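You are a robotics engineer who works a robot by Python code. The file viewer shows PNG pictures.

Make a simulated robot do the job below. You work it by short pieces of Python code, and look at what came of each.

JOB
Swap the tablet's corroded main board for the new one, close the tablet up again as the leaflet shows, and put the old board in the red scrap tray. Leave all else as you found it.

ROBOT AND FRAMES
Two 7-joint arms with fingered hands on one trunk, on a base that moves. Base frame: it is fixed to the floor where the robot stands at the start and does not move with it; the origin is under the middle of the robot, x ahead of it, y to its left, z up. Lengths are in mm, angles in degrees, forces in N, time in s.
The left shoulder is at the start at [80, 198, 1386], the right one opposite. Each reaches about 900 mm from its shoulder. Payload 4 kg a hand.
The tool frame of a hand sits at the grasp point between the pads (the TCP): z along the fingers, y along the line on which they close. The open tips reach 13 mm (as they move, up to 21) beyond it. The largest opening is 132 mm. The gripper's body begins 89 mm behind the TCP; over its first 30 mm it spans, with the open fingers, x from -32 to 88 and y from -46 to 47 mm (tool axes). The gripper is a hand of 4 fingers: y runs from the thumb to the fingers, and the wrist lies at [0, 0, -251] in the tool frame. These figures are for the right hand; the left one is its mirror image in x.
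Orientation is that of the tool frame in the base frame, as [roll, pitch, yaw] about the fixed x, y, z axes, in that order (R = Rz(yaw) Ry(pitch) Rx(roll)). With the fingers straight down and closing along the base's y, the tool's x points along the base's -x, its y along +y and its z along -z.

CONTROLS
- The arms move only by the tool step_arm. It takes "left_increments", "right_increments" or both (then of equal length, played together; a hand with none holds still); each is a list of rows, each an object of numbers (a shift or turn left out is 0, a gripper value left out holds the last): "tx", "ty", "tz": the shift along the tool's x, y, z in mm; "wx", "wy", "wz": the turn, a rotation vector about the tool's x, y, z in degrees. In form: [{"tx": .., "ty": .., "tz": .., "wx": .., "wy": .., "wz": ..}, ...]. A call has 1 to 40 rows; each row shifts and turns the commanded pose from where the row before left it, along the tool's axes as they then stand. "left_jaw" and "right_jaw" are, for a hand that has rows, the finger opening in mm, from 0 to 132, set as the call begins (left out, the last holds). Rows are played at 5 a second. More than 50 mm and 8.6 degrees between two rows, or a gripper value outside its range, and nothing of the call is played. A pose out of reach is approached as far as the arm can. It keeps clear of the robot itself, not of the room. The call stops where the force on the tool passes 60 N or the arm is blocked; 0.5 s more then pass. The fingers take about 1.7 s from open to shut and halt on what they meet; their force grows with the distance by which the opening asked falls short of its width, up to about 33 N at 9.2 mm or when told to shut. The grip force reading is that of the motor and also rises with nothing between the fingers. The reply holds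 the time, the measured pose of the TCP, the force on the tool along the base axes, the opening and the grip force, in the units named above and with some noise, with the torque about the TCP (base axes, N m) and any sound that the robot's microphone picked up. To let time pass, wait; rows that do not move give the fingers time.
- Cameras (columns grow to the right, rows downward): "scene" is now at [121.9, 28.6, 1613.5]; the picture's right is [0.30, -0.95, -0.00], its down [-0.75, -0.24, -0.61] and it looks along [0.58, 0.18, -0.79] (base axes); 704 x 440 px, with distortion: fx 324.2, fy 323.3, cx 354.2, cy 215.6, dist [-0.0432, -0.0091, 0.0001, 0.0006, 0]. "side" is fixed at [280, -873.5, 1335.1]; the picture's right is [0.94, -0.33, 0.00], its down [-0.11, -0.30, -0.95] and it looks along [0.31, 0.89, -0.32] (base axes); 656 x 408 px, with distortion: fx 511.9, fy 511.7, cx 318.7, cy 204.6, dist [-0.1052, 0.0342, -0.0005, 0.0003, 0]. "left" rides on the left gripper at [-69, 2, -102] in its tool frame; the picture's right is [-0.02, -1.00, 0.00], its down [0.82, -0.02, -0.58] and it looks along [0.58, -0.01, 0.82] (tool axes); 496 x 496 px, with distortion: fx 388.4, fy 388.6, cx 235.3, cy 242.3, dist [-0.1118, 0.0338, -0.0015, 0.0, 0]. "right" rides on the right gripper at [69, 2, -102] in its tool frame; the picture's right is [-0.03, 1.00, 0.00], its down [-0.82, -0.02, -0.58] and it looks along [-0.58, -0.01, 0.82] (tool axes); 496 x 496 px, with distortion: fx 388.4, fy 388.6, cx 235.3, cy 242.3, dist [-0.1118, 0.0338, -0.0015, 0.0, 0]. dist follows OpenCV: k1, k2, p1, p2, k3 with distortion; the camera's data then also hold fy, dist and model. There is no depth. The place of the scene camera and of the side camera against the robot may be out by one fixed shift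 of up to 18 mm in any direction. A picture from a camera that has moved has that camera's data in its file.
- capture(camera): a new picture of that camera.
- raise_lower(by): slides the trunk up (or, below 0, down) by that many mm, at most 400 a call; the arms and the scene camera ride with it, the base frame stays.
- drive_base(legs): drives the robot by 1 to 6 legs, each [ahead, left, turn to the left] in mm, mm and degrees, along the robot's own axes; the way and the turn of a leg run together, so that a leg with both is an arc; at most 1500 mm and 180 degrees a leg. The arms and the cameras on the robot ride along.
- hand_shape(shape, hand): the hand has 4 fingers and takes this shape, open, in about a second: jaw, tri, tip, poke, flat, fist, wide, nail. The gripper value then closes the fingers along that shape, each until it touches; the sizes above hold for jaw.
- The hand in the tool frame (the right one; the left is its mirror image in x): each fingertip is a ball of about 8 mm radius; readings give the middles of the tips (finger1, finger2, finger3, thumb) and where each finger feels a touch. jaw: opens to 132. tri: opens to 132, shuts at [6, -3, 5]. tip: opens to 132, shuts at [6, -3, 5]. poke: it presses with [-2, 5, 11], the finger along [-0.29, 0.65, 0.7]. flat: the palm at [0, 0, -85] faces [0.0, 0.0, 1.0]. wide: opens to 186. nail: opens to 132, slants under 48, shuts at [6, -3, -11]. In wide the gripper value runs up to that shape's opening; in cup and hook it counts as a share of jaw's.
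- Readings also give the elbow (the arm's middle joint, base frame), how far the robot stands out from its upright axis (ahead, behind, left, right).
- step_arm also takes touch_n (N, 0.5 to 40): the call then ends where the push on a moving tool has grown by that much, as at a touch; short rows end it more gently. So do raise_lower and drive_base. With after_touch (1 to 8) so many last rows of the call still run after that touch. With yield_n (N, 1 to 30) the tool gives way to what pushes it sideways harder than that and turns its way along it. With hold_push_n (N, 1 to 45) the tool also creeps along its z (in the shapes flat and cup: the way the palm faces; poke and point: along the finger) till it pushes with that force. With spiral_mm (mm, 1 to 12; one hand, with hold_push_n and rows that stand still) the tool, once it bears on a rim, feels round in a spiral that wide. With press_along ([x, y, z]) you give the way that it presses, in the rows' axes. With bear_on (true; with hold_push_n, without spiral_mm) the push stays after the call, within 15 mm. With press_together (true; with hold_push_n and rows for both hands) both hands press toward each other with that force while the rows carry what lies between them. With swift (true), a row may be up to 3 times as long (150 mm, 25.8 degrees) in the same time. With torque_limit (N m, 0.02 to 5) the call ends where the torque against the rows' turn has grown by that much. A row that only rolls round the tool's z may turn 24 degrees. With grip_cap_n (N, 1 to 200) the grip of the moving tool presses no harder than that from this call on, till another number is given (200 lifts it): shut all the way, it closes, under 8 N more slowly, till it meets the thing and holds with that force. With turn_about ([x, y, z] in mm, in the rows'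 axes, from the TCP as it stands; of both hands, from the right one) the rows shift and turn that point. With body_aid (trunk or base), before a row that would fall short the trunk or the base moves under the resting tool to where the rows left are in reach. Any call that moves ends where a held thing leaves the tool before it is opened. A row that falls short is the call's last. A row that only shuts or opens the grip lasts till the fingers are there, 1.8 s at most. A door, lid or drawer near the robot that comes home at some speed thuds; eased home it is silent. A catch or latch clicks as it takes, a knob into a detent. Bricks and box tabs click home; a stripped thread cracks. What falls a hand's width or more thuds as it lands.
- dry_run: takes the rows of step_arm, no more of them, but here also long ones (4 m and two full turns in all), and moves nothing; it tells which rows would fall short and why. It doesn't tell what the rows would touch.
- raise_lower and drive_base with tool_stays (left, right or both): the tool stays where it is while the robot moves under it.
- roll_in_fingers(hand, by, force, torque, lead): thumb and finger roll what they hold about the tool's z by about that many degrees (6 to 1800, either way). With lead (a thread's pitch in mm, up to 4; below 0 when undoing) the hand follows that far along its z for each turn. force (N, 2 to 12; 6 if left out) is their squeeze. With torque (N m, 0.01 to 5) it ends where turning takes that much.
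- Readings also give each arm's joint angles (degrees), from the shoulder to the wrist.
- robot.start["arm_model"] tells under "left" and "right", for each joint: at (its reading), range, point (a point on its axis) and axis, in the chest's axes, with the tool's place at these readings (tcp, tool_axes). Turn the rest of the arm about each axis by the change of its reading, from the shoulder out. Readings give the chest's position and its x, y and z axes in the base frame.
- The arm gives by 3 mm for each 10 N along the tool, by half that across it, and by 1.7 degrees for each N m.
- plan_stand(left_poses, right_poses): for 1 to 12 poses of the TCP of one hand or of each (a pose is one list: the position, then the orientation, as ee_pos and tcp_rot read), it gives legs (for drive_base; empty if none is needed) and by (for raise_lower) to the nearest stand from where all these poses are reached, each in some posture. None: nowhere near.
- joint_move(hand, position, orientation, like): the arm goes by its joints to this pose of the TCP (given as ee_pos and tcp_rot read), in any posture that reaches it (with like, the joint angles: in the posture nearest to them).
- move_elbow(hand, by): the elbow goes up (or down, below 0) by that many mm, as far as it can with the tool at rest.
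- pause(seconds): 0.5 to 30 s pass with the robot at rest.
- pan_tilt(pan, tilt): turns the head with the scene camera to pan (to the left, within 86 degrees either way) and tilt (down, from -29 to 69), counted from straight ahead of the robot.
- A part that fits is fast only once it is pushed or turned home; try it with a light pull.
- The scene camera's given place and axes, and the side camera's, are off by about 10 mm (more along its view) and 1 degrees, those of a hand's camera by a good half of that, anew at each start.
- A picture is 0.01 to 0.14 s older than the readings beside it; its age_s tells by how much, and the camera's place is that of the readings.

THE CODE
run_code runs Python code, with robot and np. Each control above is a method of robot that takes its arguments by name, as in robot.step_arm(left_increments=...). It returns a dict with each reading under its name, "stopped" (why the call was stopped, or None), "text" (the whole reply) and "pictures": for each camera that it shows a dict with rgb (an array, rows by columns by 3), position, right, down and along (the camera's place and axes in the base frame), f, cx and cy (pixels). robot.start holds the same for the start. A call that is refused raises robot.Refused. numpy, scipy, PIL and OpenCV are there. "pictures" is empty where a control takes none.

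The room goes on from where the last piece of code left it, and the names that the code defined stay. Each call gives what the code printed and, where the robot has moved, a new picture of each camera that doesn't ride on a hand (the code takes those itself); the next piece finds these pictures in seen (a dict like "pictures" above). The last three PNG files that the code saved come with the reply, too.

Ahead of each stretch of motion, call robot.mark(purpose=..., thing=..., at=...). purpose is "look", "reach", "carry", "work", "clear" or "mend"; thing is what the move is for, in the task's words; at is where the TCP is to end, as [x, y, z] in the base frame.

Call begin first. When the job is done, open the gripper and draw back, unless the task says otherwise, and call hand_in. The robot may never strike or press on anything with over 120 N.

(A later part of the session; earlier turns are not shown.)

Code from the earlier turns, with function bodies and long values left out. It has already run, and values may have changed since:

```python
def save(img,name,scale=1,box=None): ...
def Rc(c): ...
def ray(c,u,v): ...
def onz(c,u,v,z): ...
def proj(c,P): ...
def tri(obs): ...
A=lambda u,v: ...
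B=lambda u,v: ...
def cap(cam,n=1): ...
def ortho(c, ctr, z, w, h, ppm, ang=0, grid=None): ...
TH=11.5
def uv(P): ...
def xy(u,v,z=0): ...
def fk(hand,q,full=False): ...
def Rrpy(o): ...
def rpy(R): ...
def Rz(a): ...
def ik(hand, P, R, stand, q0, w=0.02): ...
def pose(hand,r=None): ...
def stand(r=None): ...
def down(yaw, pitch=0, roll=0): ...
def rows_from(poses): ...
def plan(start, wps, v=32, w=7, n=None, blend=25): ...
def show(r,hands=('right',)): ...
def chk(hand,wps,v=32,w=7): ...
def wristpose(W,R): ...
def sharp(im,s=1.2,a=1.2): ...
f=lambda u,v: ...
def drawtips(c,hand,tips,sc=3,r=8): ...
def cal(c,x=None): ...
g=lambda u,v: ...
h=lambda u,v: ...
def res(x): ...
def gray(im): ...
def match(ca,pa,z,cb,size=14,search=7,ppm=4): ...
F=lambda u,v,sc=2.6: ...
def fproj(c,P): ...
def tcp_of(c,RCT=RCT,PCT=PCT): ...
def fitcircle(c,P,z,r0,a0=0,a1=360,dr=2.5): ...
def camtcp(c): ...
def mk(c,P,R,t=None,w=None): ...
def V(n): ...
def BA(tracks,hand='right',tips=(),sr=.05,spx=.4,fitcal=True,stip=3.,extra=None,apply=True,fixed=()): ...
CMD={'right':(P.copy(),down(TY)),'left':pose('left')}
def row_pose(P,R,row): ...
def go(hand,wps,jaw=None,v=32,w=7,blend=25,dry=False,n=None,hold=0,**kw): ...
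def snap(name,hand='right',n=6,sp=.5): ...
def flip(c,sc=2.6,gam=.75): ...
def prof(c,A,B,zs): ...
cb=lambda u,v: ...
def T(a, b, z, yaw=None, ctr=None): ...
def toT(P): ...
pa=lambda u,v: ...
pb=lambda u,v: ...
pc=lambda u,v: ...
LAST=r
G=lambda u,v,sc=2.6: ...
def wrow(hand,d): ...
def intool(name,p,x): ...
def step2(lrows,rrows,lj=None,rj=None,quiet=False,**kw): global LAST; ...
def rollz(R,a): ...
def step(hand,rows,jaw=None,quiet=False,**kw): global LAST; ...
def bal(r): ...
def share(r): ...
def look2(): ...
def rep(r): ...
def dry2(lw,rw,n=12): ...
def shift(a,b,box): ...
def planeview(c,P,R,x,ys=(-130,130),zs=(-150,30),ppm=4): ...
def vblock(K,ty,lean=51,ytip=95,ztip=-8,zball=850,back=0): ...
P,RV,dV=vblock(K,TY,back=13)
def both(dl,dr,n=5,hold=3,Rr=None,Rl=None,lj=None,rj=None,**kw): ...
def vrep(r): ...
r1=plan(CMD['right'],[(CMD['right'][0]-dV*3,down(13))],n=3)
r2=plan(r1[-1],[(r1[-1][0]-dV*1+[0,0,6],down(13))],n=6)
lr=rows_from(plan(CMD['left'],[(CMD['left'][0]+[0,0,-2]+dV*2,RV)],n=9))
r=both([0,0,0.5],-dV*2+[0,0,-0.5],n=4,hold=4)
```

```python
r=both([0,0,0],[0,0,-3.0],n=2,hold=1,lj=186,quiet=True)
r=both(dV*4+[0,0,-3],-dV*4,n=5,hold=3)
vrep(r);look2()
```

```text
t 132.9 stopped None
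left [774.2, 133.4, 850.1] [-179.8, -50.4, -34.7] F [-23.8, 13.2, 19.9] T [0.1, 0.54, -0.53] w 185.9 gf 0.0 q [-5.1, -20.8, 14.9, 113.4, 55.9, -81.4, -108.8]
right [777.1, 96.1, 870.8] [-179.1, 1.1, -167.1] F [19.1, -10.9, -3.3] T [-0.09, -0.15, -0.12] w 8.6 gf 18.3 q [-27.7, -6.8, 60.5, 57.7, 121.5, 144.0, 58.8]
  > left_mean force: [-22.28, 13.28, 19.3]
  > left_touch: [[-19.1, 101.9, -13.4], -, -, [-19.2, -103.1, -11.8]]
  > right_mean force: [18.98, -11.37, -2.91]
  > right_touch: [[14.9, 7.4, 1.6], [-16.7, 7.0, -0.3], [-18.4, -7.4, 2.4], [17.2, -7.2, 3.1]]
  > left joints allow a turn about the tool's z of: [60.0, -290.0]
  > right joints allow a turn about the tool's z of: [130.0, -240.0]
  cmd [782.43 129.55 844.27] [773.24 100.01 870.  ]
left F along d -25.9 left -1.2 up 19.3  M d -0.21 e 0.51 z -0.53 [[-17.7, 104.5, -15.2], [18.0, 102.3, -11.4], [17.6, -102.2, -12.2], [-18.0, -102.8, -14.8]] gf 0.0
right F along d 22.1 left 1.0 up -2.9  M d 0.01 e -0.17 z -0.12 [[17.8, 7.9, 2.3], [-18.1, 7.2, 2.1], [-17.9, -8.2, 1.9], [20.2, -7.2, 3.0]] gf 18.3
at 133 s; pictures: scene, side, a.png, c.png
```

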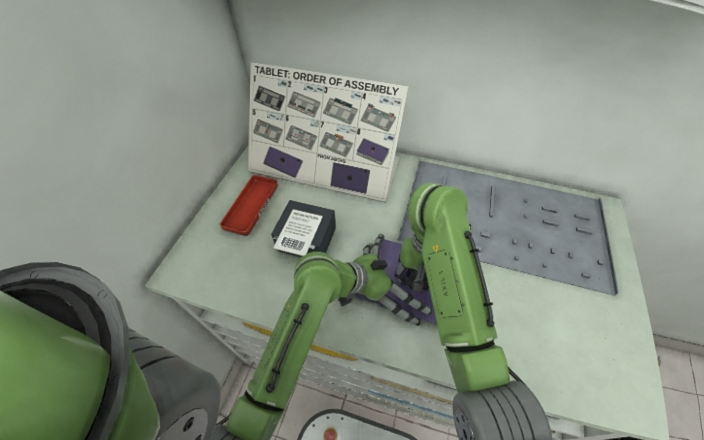

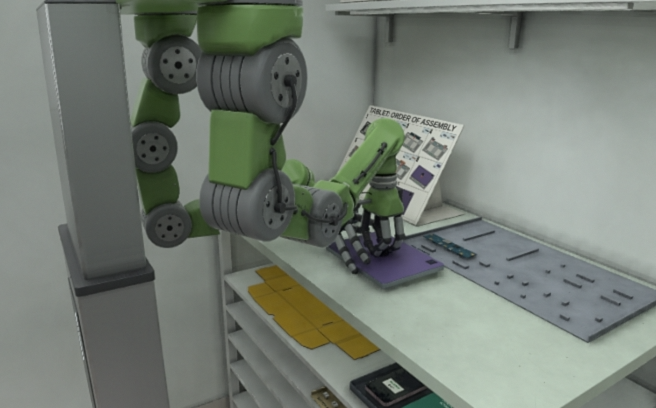

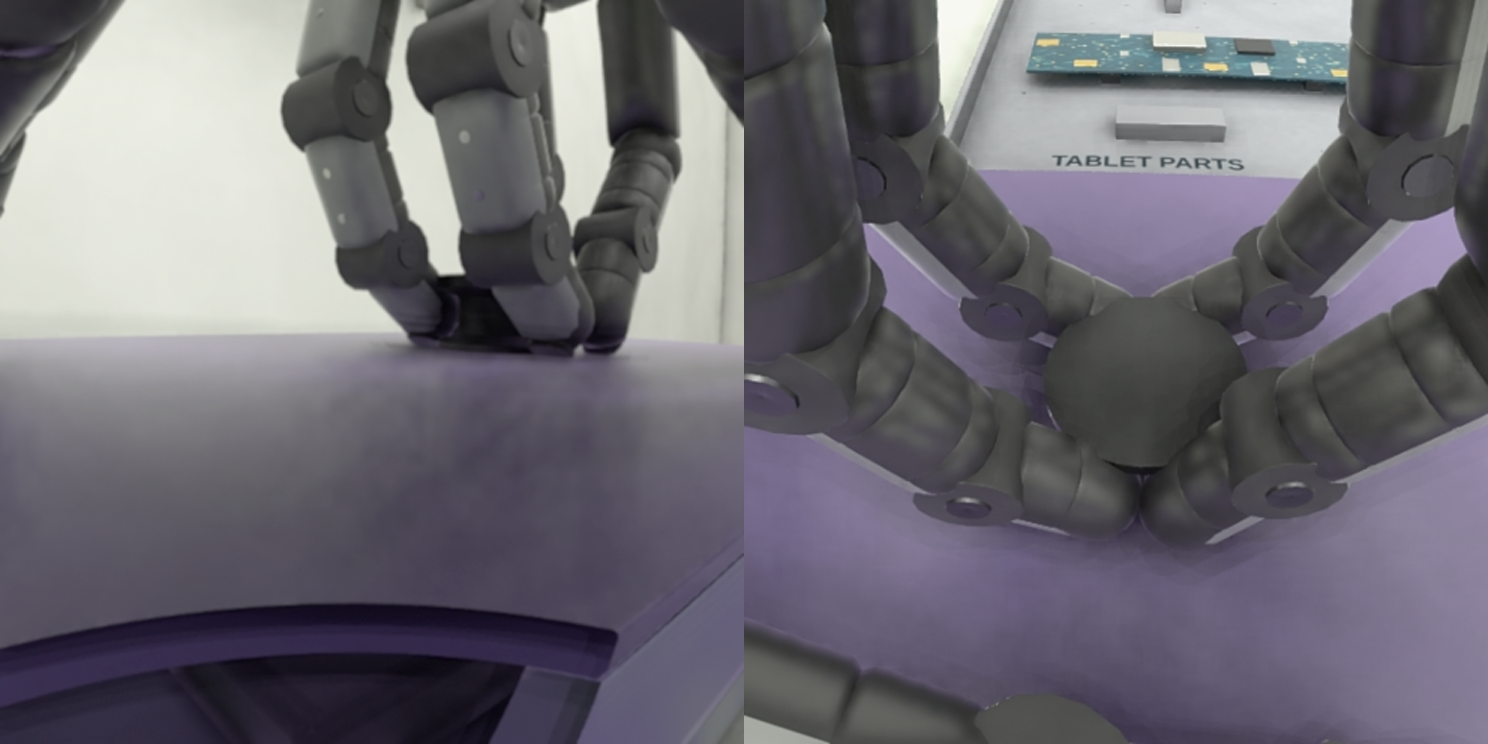

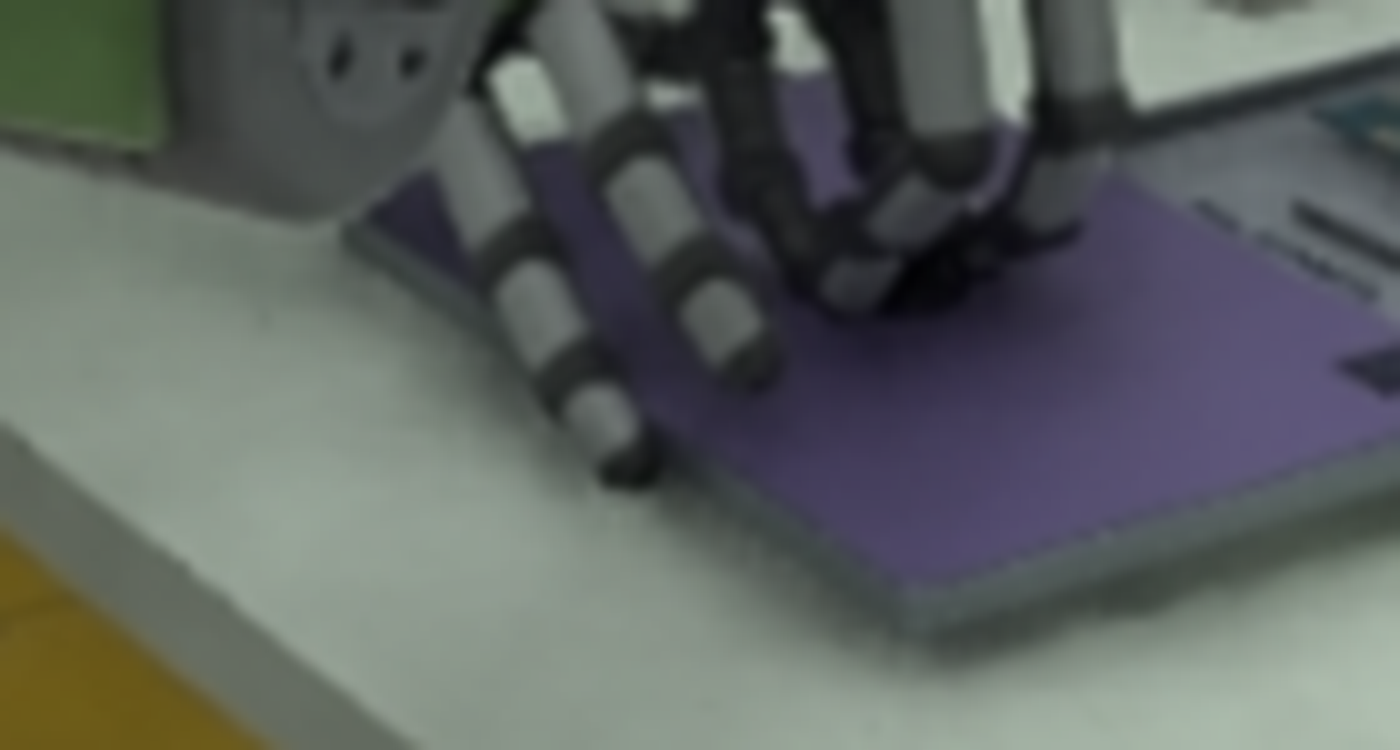

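```python
r=both(dV*2+[0,0,-3],-dV*2+[0,0,8],n=7,hold=3)
vrep(r);look2()
```

```text
t 135.4 stopped None
left [774.4, 133.1, 850.5] [-179.7, -50.3, -34.9] F [-26.9, 14.9, 28.0] T [0.17, 0.77, -0.65] w 185.9 gf 0.0 q [-5.2, -20.7, 14.9, 113.4, 55.9, -81.5, -108.8]
right [775.4, 97.3, 877.3] [-178.6, 2.0, -167.2] F [22.8, -11.3, -10.1] T [-0.07, -0.78, -0.16] w 8.3 gf 18.0 q [-28.3, -7.6, 61.5, 58.4, 120.4, 144.4, 58.8]
  > left_mean force: [-27.06, 15.51, 28.07]
  > left_touch: [[-18.6, 101.1, -13.5], -, [13.4, -103.4, -7.3], [-19.4, -103.7, -13.8]]
  > right_mean force: [22.67, -10.82, -10.24]
  > right_touch: [[14.7, 7.7, -0.3], [-16.8, 7.8, 0.8], [-20.5, -6.9, 4.1], [16.8, -6.8, 0.9]]
  > left joints allow a turn about the tool's z of: [60.0, -290.0]
  > right joints allow a turn about the tool's z of: [130.0, -240.0]
  cmd [784.09 128.44 841.27] [771.57 101.12 878.  ]
left F along d -31.1 left -2.0 up 28.1  M d -0.28 e 0.74 z -0.65 [[-18.8, 104.1, -14.3], [18.0, 102.3, -11.4], [17.5, -103.0, -13.4], [-17.3, -101.9, -14.1]] gf 0.0
right F along d 24.9 left 3.5 up -10.2  M d 0.37 e -0.69 z -0.16 [[17.8, 7.6, 2.9], [-18.0, 6.0, 2.4], [-17.9, -8.2, 1.9], [20.2, -7.2, 3.0]] gf 18.0
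at 135 s; pictures: scene, side, a.png, c.png
```

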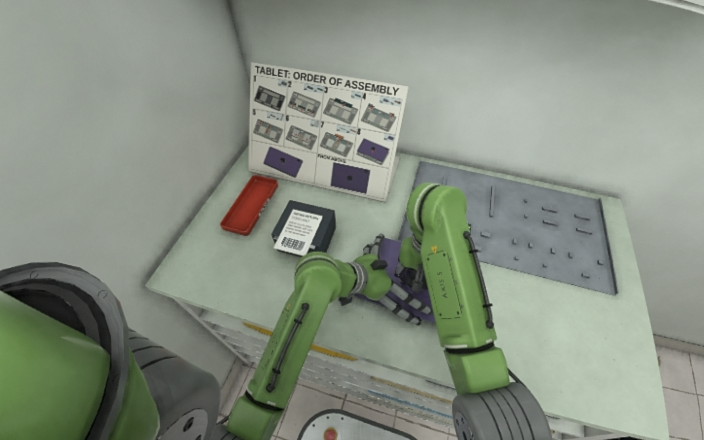

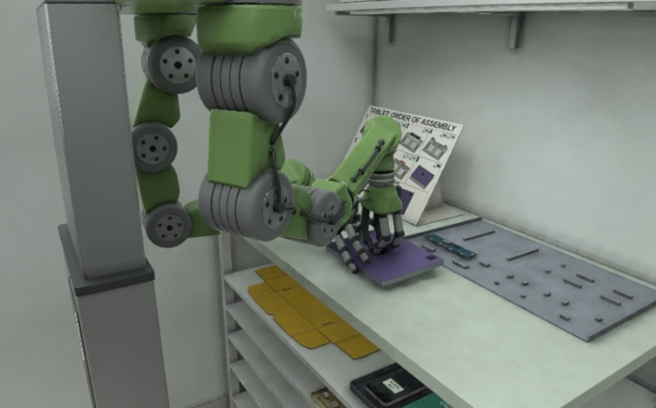

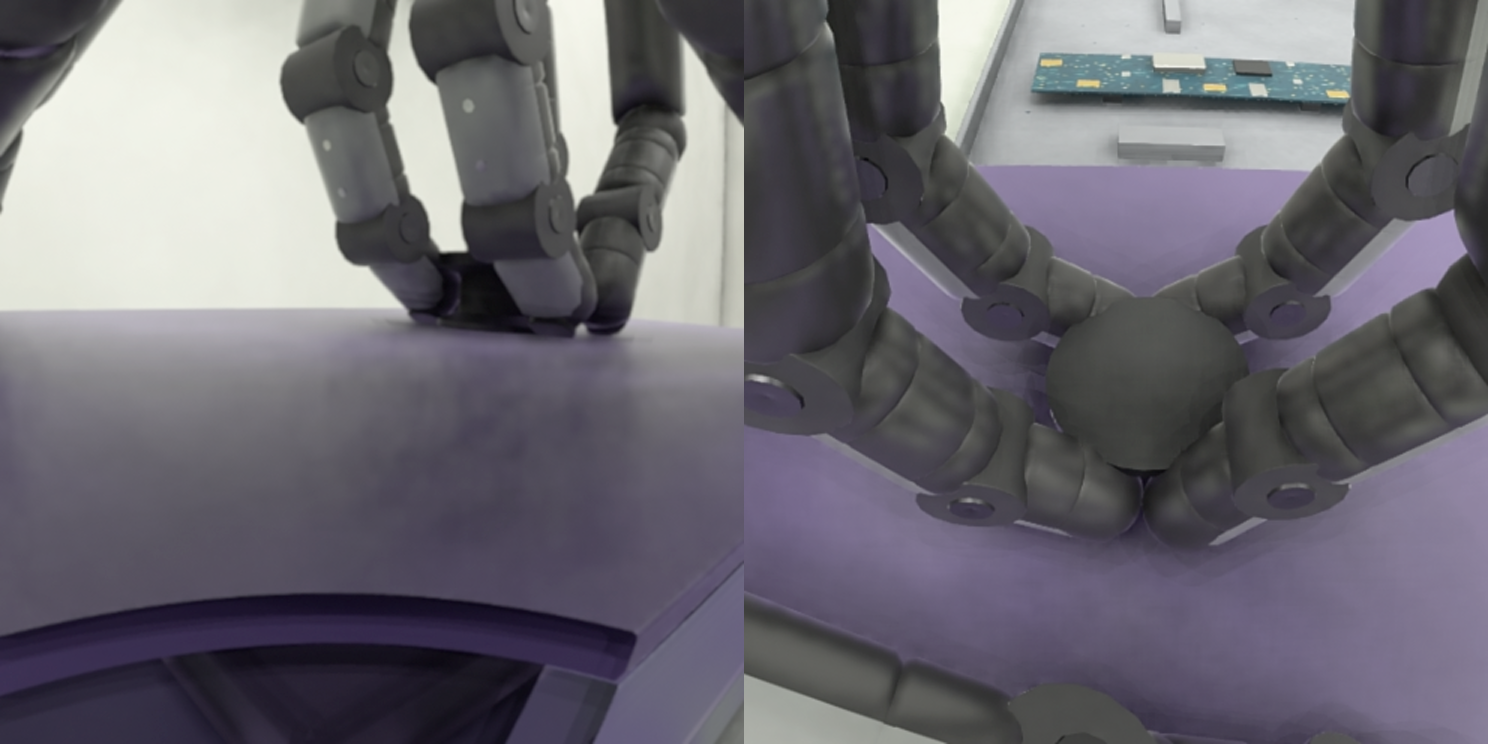

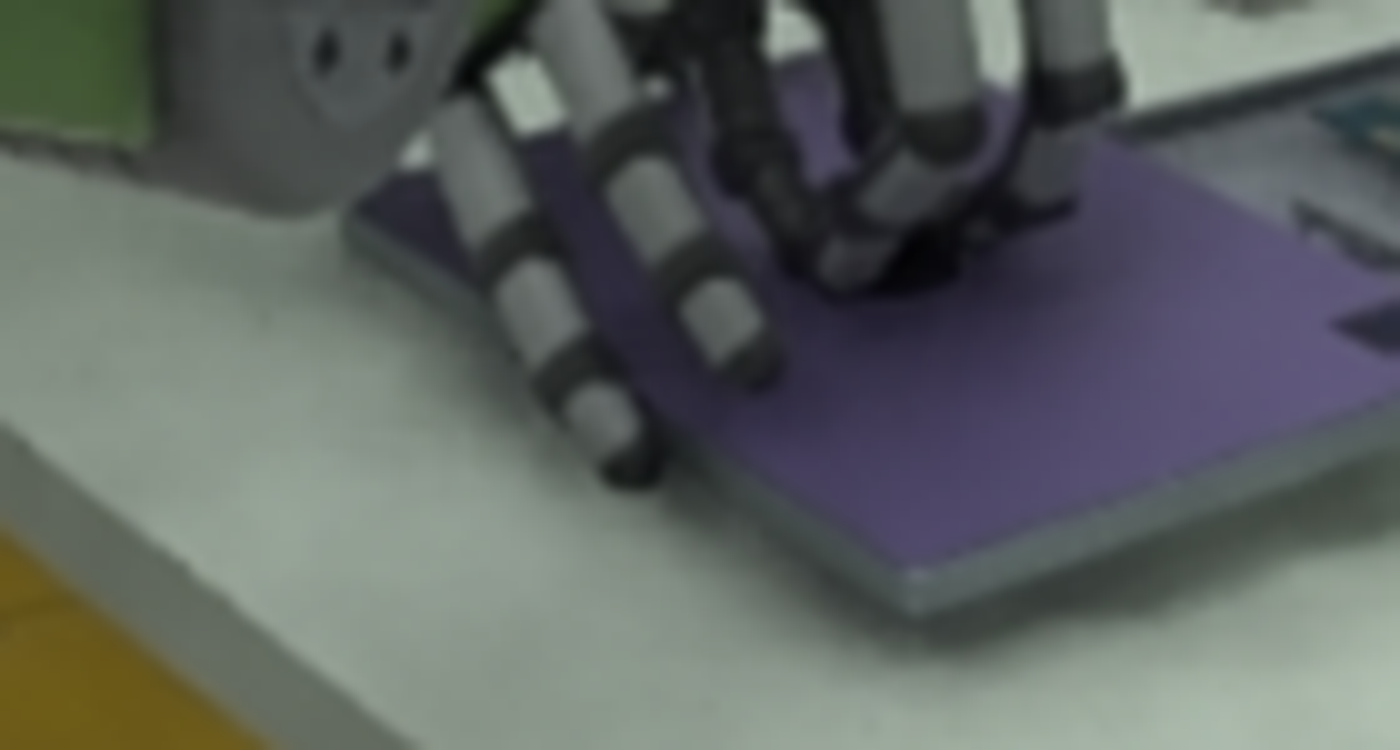

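```python
robot.mark(purpose='mend',thing='tablet',at=list(CMD['right'][0]+dV*6+[0,0,-13.5]))
r1=plan(CMD['right'],[(CMD['right'][0]+dV*6+[0,0,-4],down(13)),(CMD['right'][0]+dV*6+[0,0,-13.8],down(13))],n=7)
l1=plan(CMD['left'],[(CMD['left'][0]-dV*10+[0,0,6],RV)],n=4)
r=step2(rows_from(l1),rows_from(r1)+[{'tz':0.}]*3)
vrep(r);look2()
sd_flat=cap('side',20)
```

```text
t 137.9 stopped None
left [773.6, 132.3, 851.5] [179.7, -50.9, -34.3] F [-8.5, 3.0, 14.1] T [-0.21, 0.57, -0.54] w 185.5 gf 0.0 q [-4.4, -21.3, 14.9, 113.8, 56.9, -81.3, -109.5]
right [778.7, 95.7, 869.4] [-179.9, 1.0, -166.7] F [9.1, -6.4, 4.9] T [0.21, 0.01, 0.02] w 9.3 gf 17.9 q [-27.2, -6.5, 59.5, 58.4, 122.8, 143.5, 58.6]
  > left_mean force: [-7.07, 3.34, 13.88]
  > left_touch: [[-19.4, 102.1, -9.1], -, -, [-19.0, -102.7, -13.2]]
  > right_mean force: [9.42, -6.63, 6.4]
  > right_touch: [[14.9, 7.2, 4.1], [-17.8, 6.1, 1.5], [-19.7, -7.7, 1.7], [16.6, -7.1, 2.5]]
  > left joints allow a turn about the tool's z of: [60.0, -290.0]
  > right joints allow a turn about the tool's z of: [130.0, -240.0]
  cmd [775.75 133.96 847.27] [776.57  97.8  864.2 ]
left F along d -7.7 left -1.1 up 13.9  M d -0.49 e 0.36 z -0.54 [[-18.1, 100.5, -12.1], [18.0, 102.3, -11.4], [17.5, -103.0, -13.4], [-17.3, -101.9, -14.1]] gf 0.0
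right F along d 11.5 left -0.3 up 6.4  M d 0.17 e 0.12 z 0.02 [[17.5, 8.0, 2.4], [-18.0, 6.0, 2.4], [-17.9, -8.2, 1.9], [20.2, -7.2, 3.0]] gf 17.9
at 138 s; pictures: scene, side, a.png, c.png
```

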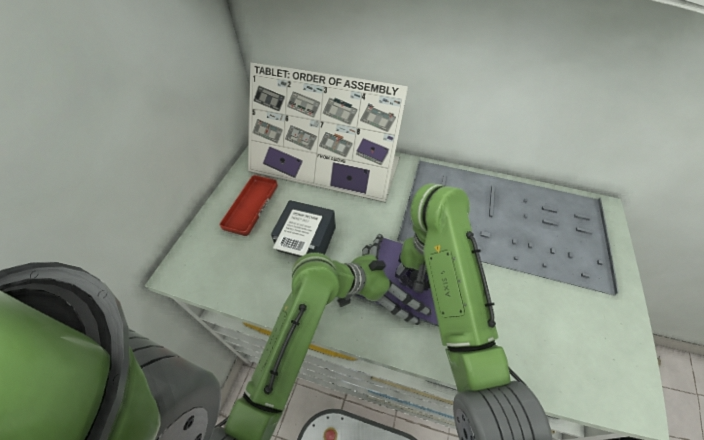

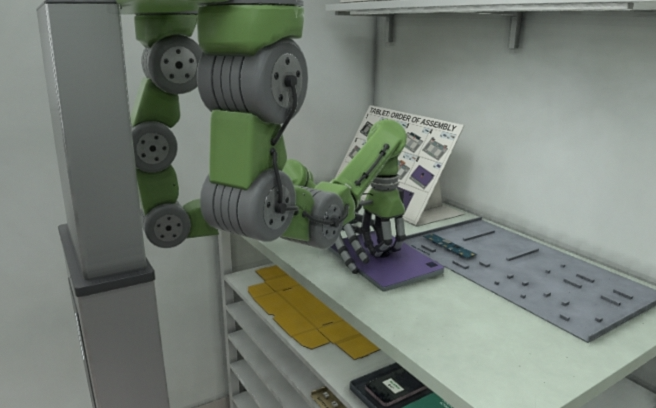

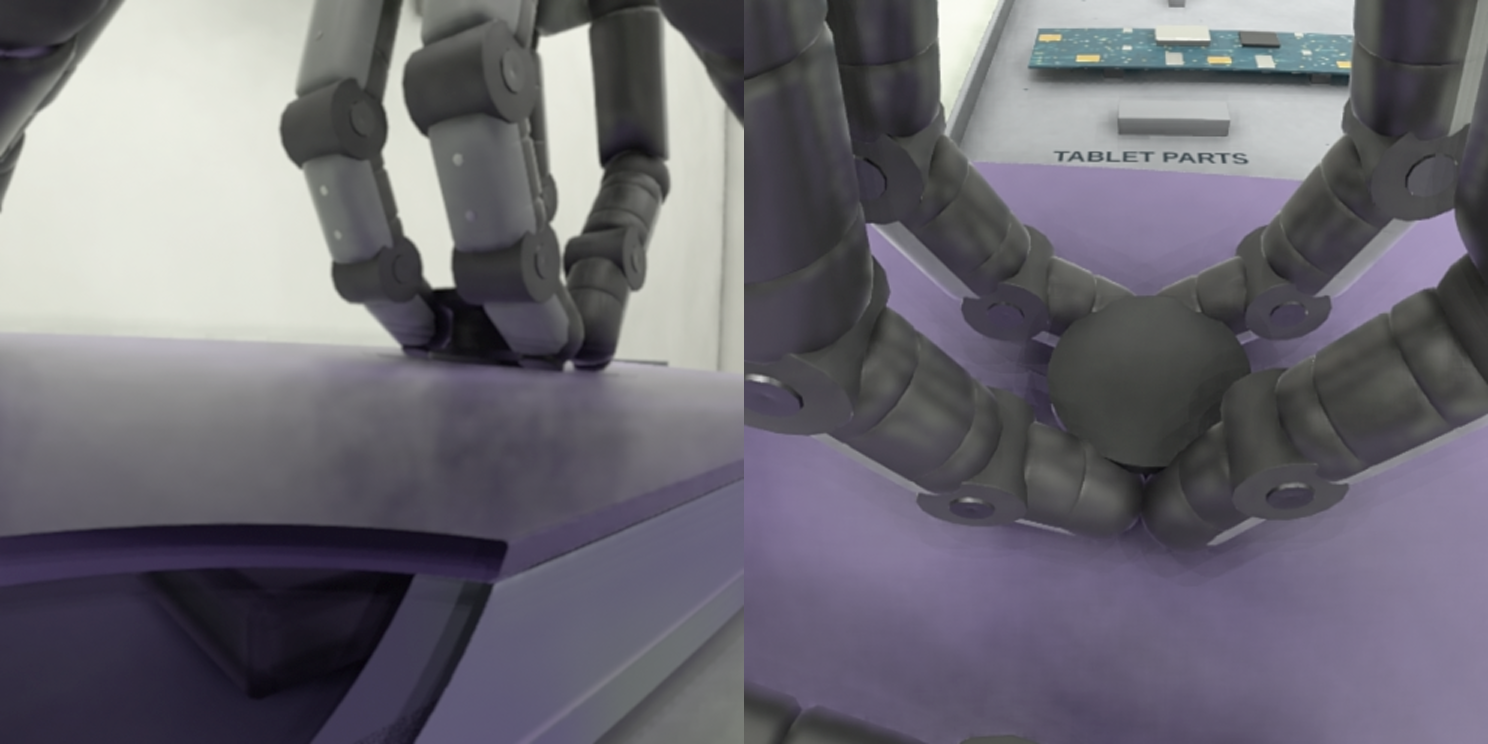

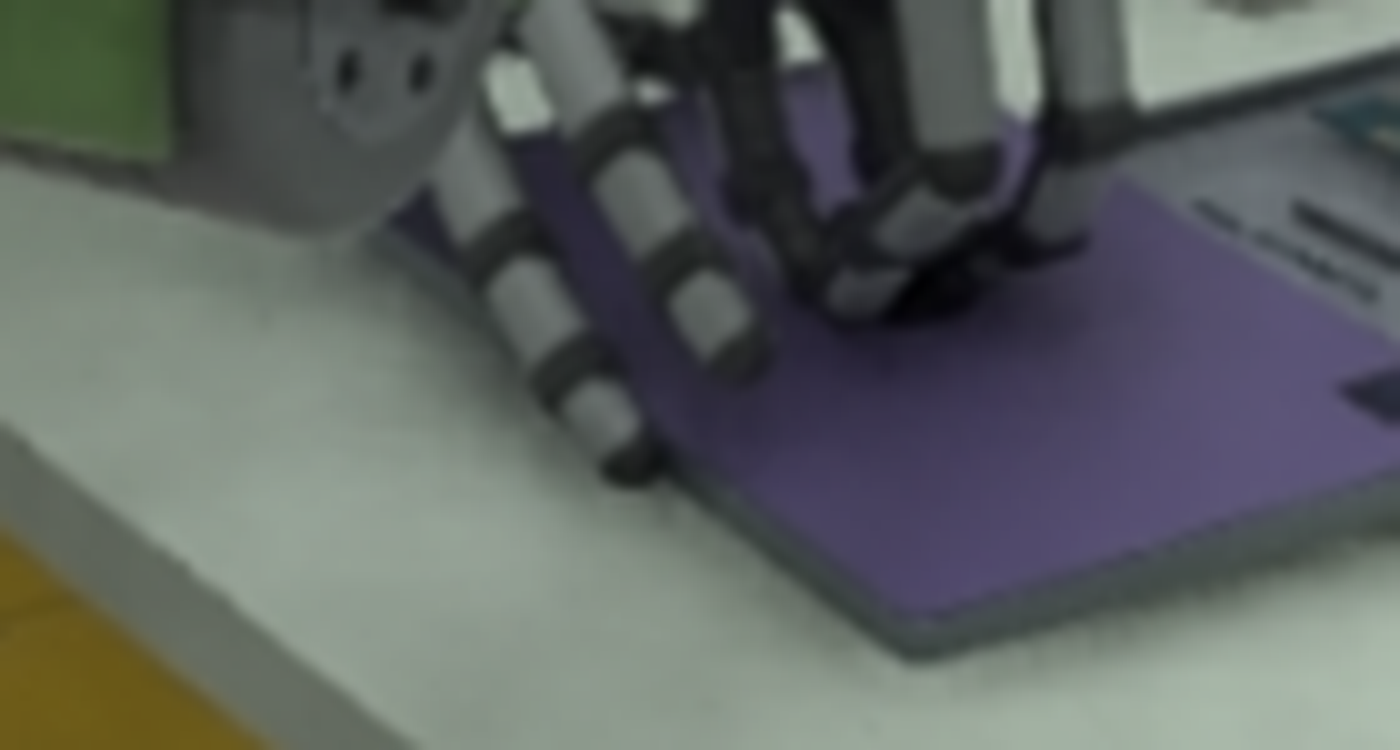

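```python
r=both([0,0,0],dV*7.5+[0,0,0.3],n=5,hold=3)
vrep(r);look2()
sd_flat=cap('side',20)
```

```text
t 139.8 stopped None
left [774.1, 132.8, 852.5] [-180.0, -50.8, -34.1] F [-6.8, -1.1, 14.0] T [0.01, 0.4, -0.33] w 185.6 gf 0.1 q [-4.8, -21.4, 14.9, 113.9, 56.1, -80.8, -109.1]
right [780.7, 93.9, 866.0] [-179.8, 0.2, -166.9] F [3.4, 0.7, -0.6] T [0.08, 0.18, -0.06] w 9.2 gf 18.1 q [-26.6, -5.8, 59.0, 57.6, 123.2, 143.5, 58.2]
  > left_mean force: [-6.48, -0.3, 13.85]
  > left_touch: [[-20.0, 101.5, -8.7], -, -, [-21.1, -104.5, -10.2]]
  > right_mean force: [3.3, 0.98, -1.32]
  > right_touch: [[15.7, 6.6, 4.2], [-17.4, 7.4, 0.6], [-18.1, -7.9, 1.4], [15.8, -6.5, 3.4]]
  > left joints allow a turn about the tool's z of: [60.0, -290.0]
  > right joints allow a turn about the tool's z of: [130.0, -240.0]
  cmd [775.75 133.96 847.27] [782.83  93.66 864.5 ]
left F along d -5.2 left -3.8 up 13.8  M d -0.21 e 0.34 z -0.33 [[-18.0, 102.0, -12.6], [18.0, 102.3, -11.4], [17.5, -103.0, -13.4], [-17.2, -100.8, -13.7]] gf 0.1
right F along d 2.2 left 2.6 up -1.3  M d -0.03 e 0.19 z -0.06 [[17.5, 8.0, 2.4], [-18.7, 7.6, 2.2], [-17.9, -8.2, 1.9], [20.2, -7.2, 3.0]] gf 18.1
at 140 s; pictures: scene, side, a.png, c.png
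```

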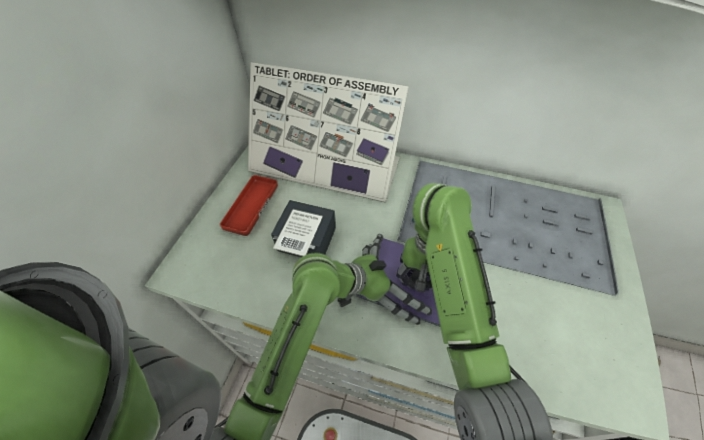

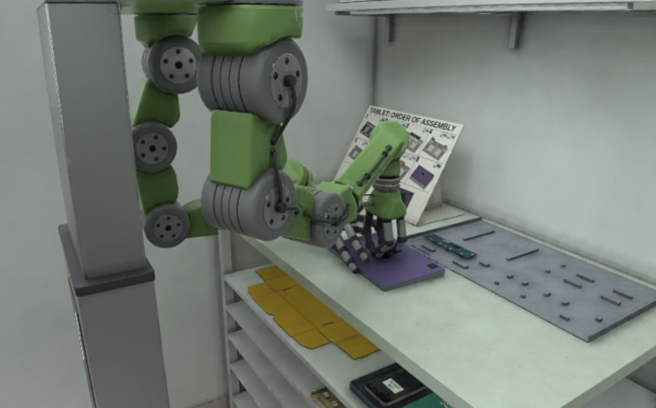

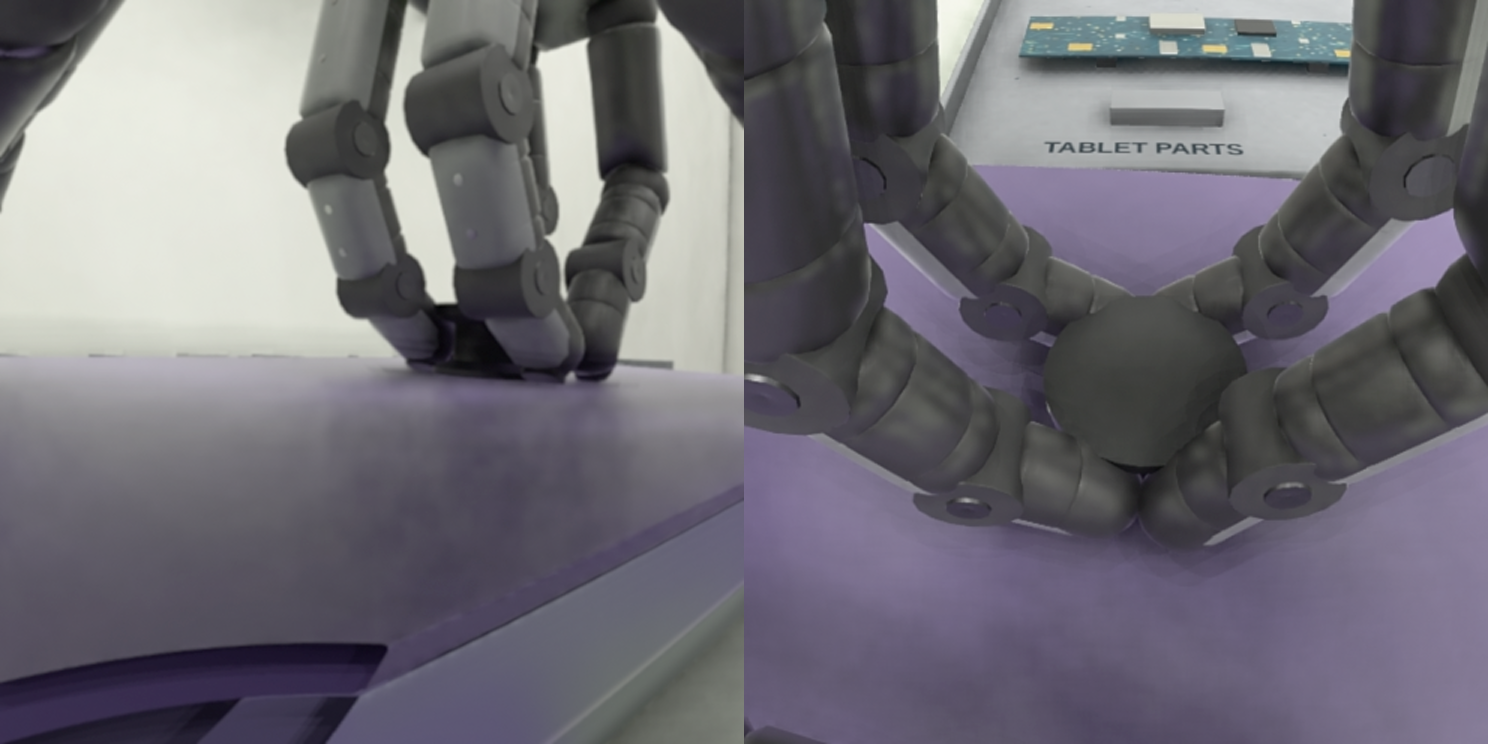

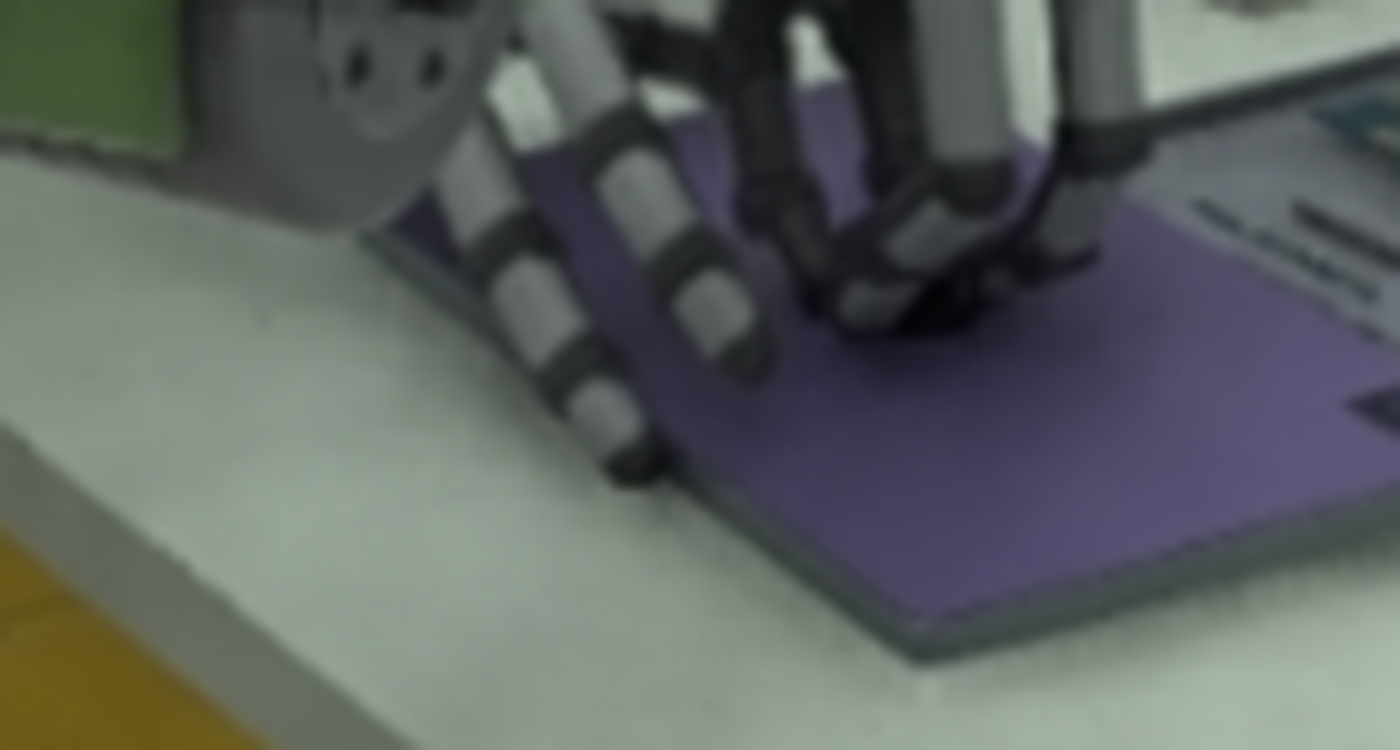

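```python
robot.mark(purpose='work',thing='back cover',at=list(CMD['right'][0]-dV*11+[0,0,6]))
def fest(r):
    F=np.array(r['right_mean force']);M=np.array(r['right_ft_torque']);eV=np.array([-dV[1],dV[0],0]);h=r['right_ee_pos'][2]-842
    Me=-(M@eV)*1000-h*(F@dV)+7*(F@dV)-144*(-F[2]-5.2)
    Md=-(M@dV)*1000+(-29)*(-F[2]-5.2)+h*(F@eV)-7*(F@eV)
    f=-Me/96;df=Md/96
    print('friction needed: total %.1f thumb %.1f near %.1f ; knob z %.1f'%(f,(f+df)/2,(f-df)/2,r['right_ee_pos'][2]))
l1=plan(CMD['left'],[(CMD['left'][0]+dV*8+[0,0,-4],RV)],n=5)
r1=plan(CMD['right'],[(CMD['right'][0]-dV*10.5+[0,0,-0.5],down(13))],n=5)
r2=plan(r1[-1],[(r1[-1][0]-dV*1+[0,0,5.5],down(13))],n=5)
r=step2(rows_from(l1),rows_from(r1)+rows_from(r2)+[{'tz':0.}]*3)
vrep(r);fest(r);look2()
```

```text
t 142.9 stopped None
left [776.9, 132.6, 850.7] [-179.8, -50.3, -34.6] F [-20.7, 12.8, 23.3] T [0.08, 0.74, -0.48] w 185.8 gf 0.1 q [-5.0, -20.8, 15.0, 113.4, 55.8, -81.4, -108.7]
right [778.0, 97.0, 870.0] [-179.0, 1.9, -166.9] F [18.9, -10.4, -5.2] T [0.09, -0.6, 0.02] w 8.7 gf 18.1 q [-27.9, -6.9, 59.6, 59.2, 121.8, 143.2, 59.2]
  > left_mean force: [-20.88, 12.37, 23.96]
  > left_touch: [[-19.2, 100.4, -12.9], -, -, [-19.6, -102.6, -13.2]]
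  > right_mean force: [19.16, -10.97, -5.66]
  > right_touch: [[14.6, 7.0, 0.2], [-17.2, 7.0, 1.5], [-19.0, -7.5, 2.7], [16.8, -7.5, 2.3]]
  > left joints allow a turn about the tool's z of: [60.0, -290.0]
  > right joints allow a turn about the tool's z of: [130.0, -240.0]
  cmd [782.43 129.55 843.27] [773.24 100.01 869.5 ]
left F along d -24.2 left -1.2 up 24.0  M d -0.34 e 0.66 z -0.48 [[-17.8, 104.0, -14.5], [18.0, 102.3, -11.4], [17.5, -103.0, -13.4], [-18.0, -101.9, -14.6]] gf 0.1
right F along d 22.0 left 1.4 up -5.7  M d 0.41 e -0.45 z 0.02 [[17.9, 6.6, 3.4], [-17.7, 6.7, 2.3], [-17.9, -8.2, 1.9], [20.2, -7.2, 3.0]] gf 18.1
friction needed: total 0.8 thumb -1.6 near 2.4 ; knob z 870.0
at 143 s; pictures: scene, side, a.png, c.png
```

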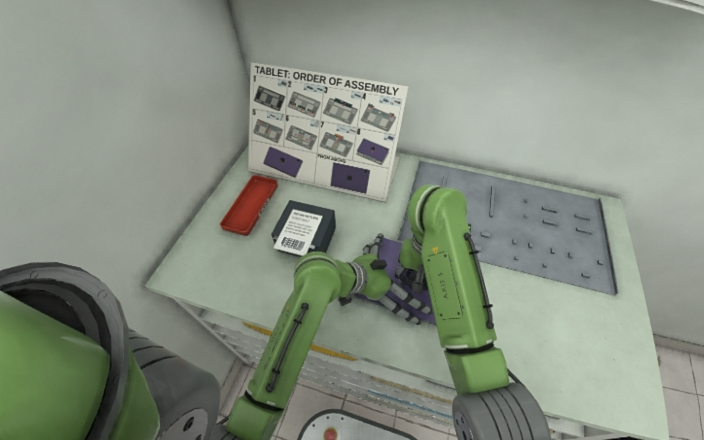

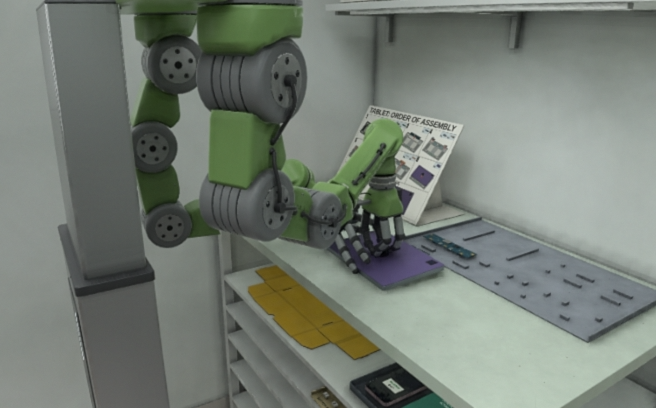

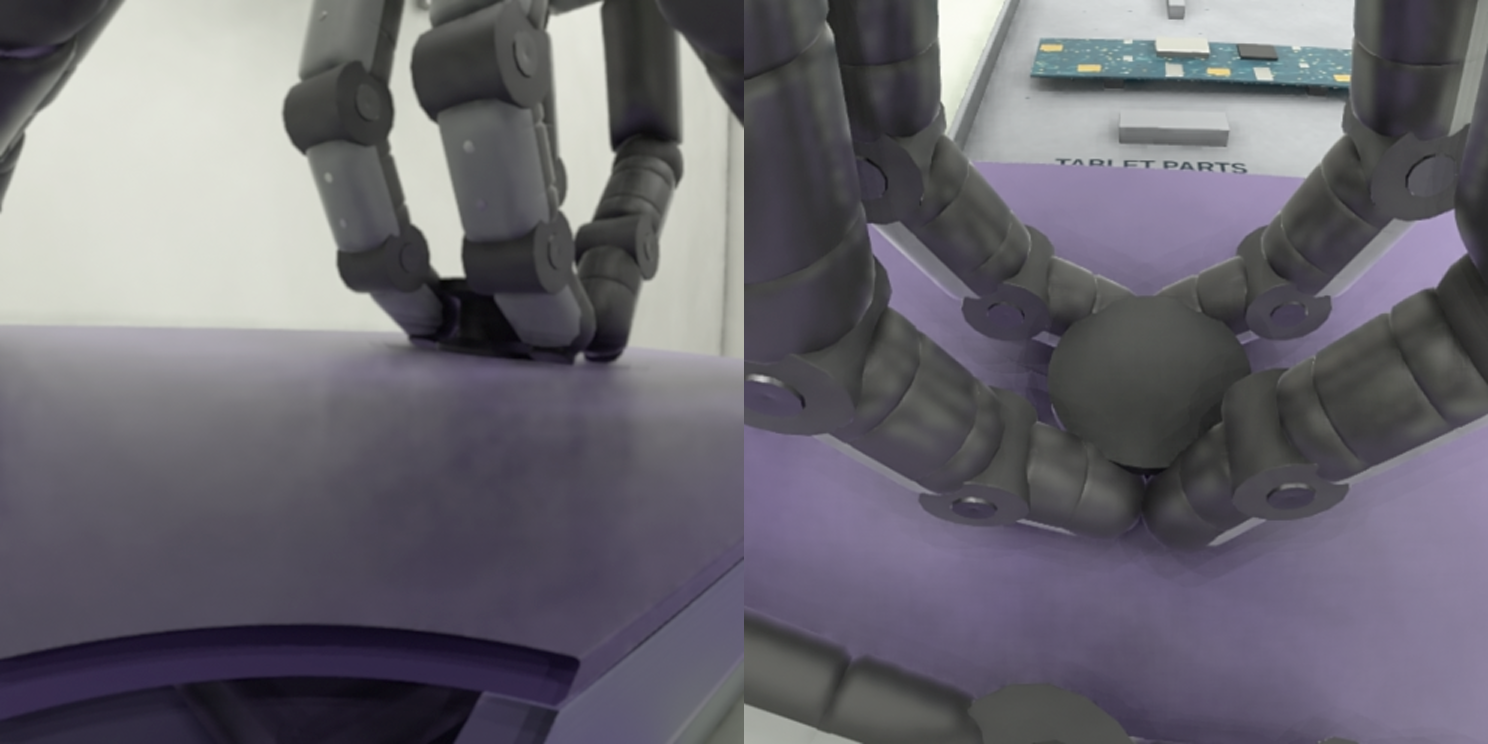

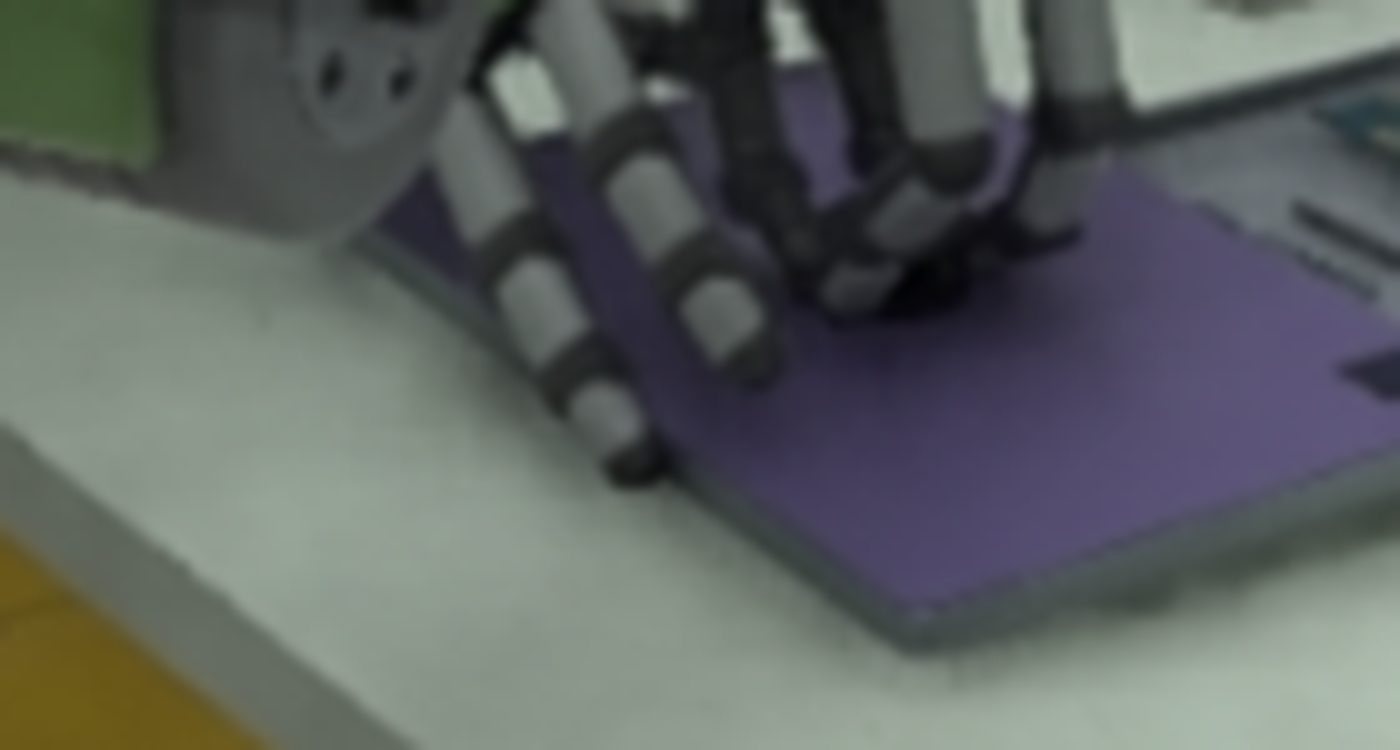

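```python
c=V('r12');cl=V('l8')
save(ortho(c,xy(830,-70),857,200,140,6,ang=TH,grid=10),'a.png')
sc5=cap('scene',24);save(sharp(sc5['rgb']),'b.png',10,(335,225,455,335))
Pl,Rl=pose('left');Pr,Rr=pose('right')
tl=[Pl+Rl@np.array(t) for t in LAST['left_fingertips']]
K=Pr+Rr@np.array([0,-0.3,0])
print('K',uv(K))
for n,t in zip(['f1','f2','f3','th'],tl):print(n,uv(t),uv(t)-uv(K))
print('cam',uv(Pl+Rl@np.array([-60,3,-90]))-uv(K))
print(uv(np.array(c['position'])),uv(c['tcp'][0]))
```

```text
K [781.73 -60.36 870.01]
f1 [697.34 -81.07 846.03] [-84.39 -20.71 -23.97]
f2 [716.08 -98.08 871.6 ] [-65.65 -37.72   1.6 ]
f3 [862.33  46.01 872.95] [ 80.6  106.37   2.95]
th [845.18  62.25 846.4 ] [ 63.45 122.6  -23.6 ]
cam [-70.96 110.61  -7.99]
[714.87 -53.37 957.61] [777.66 -56.16 869.5 ]
at 143 s; pictures: a.png, b.png
```

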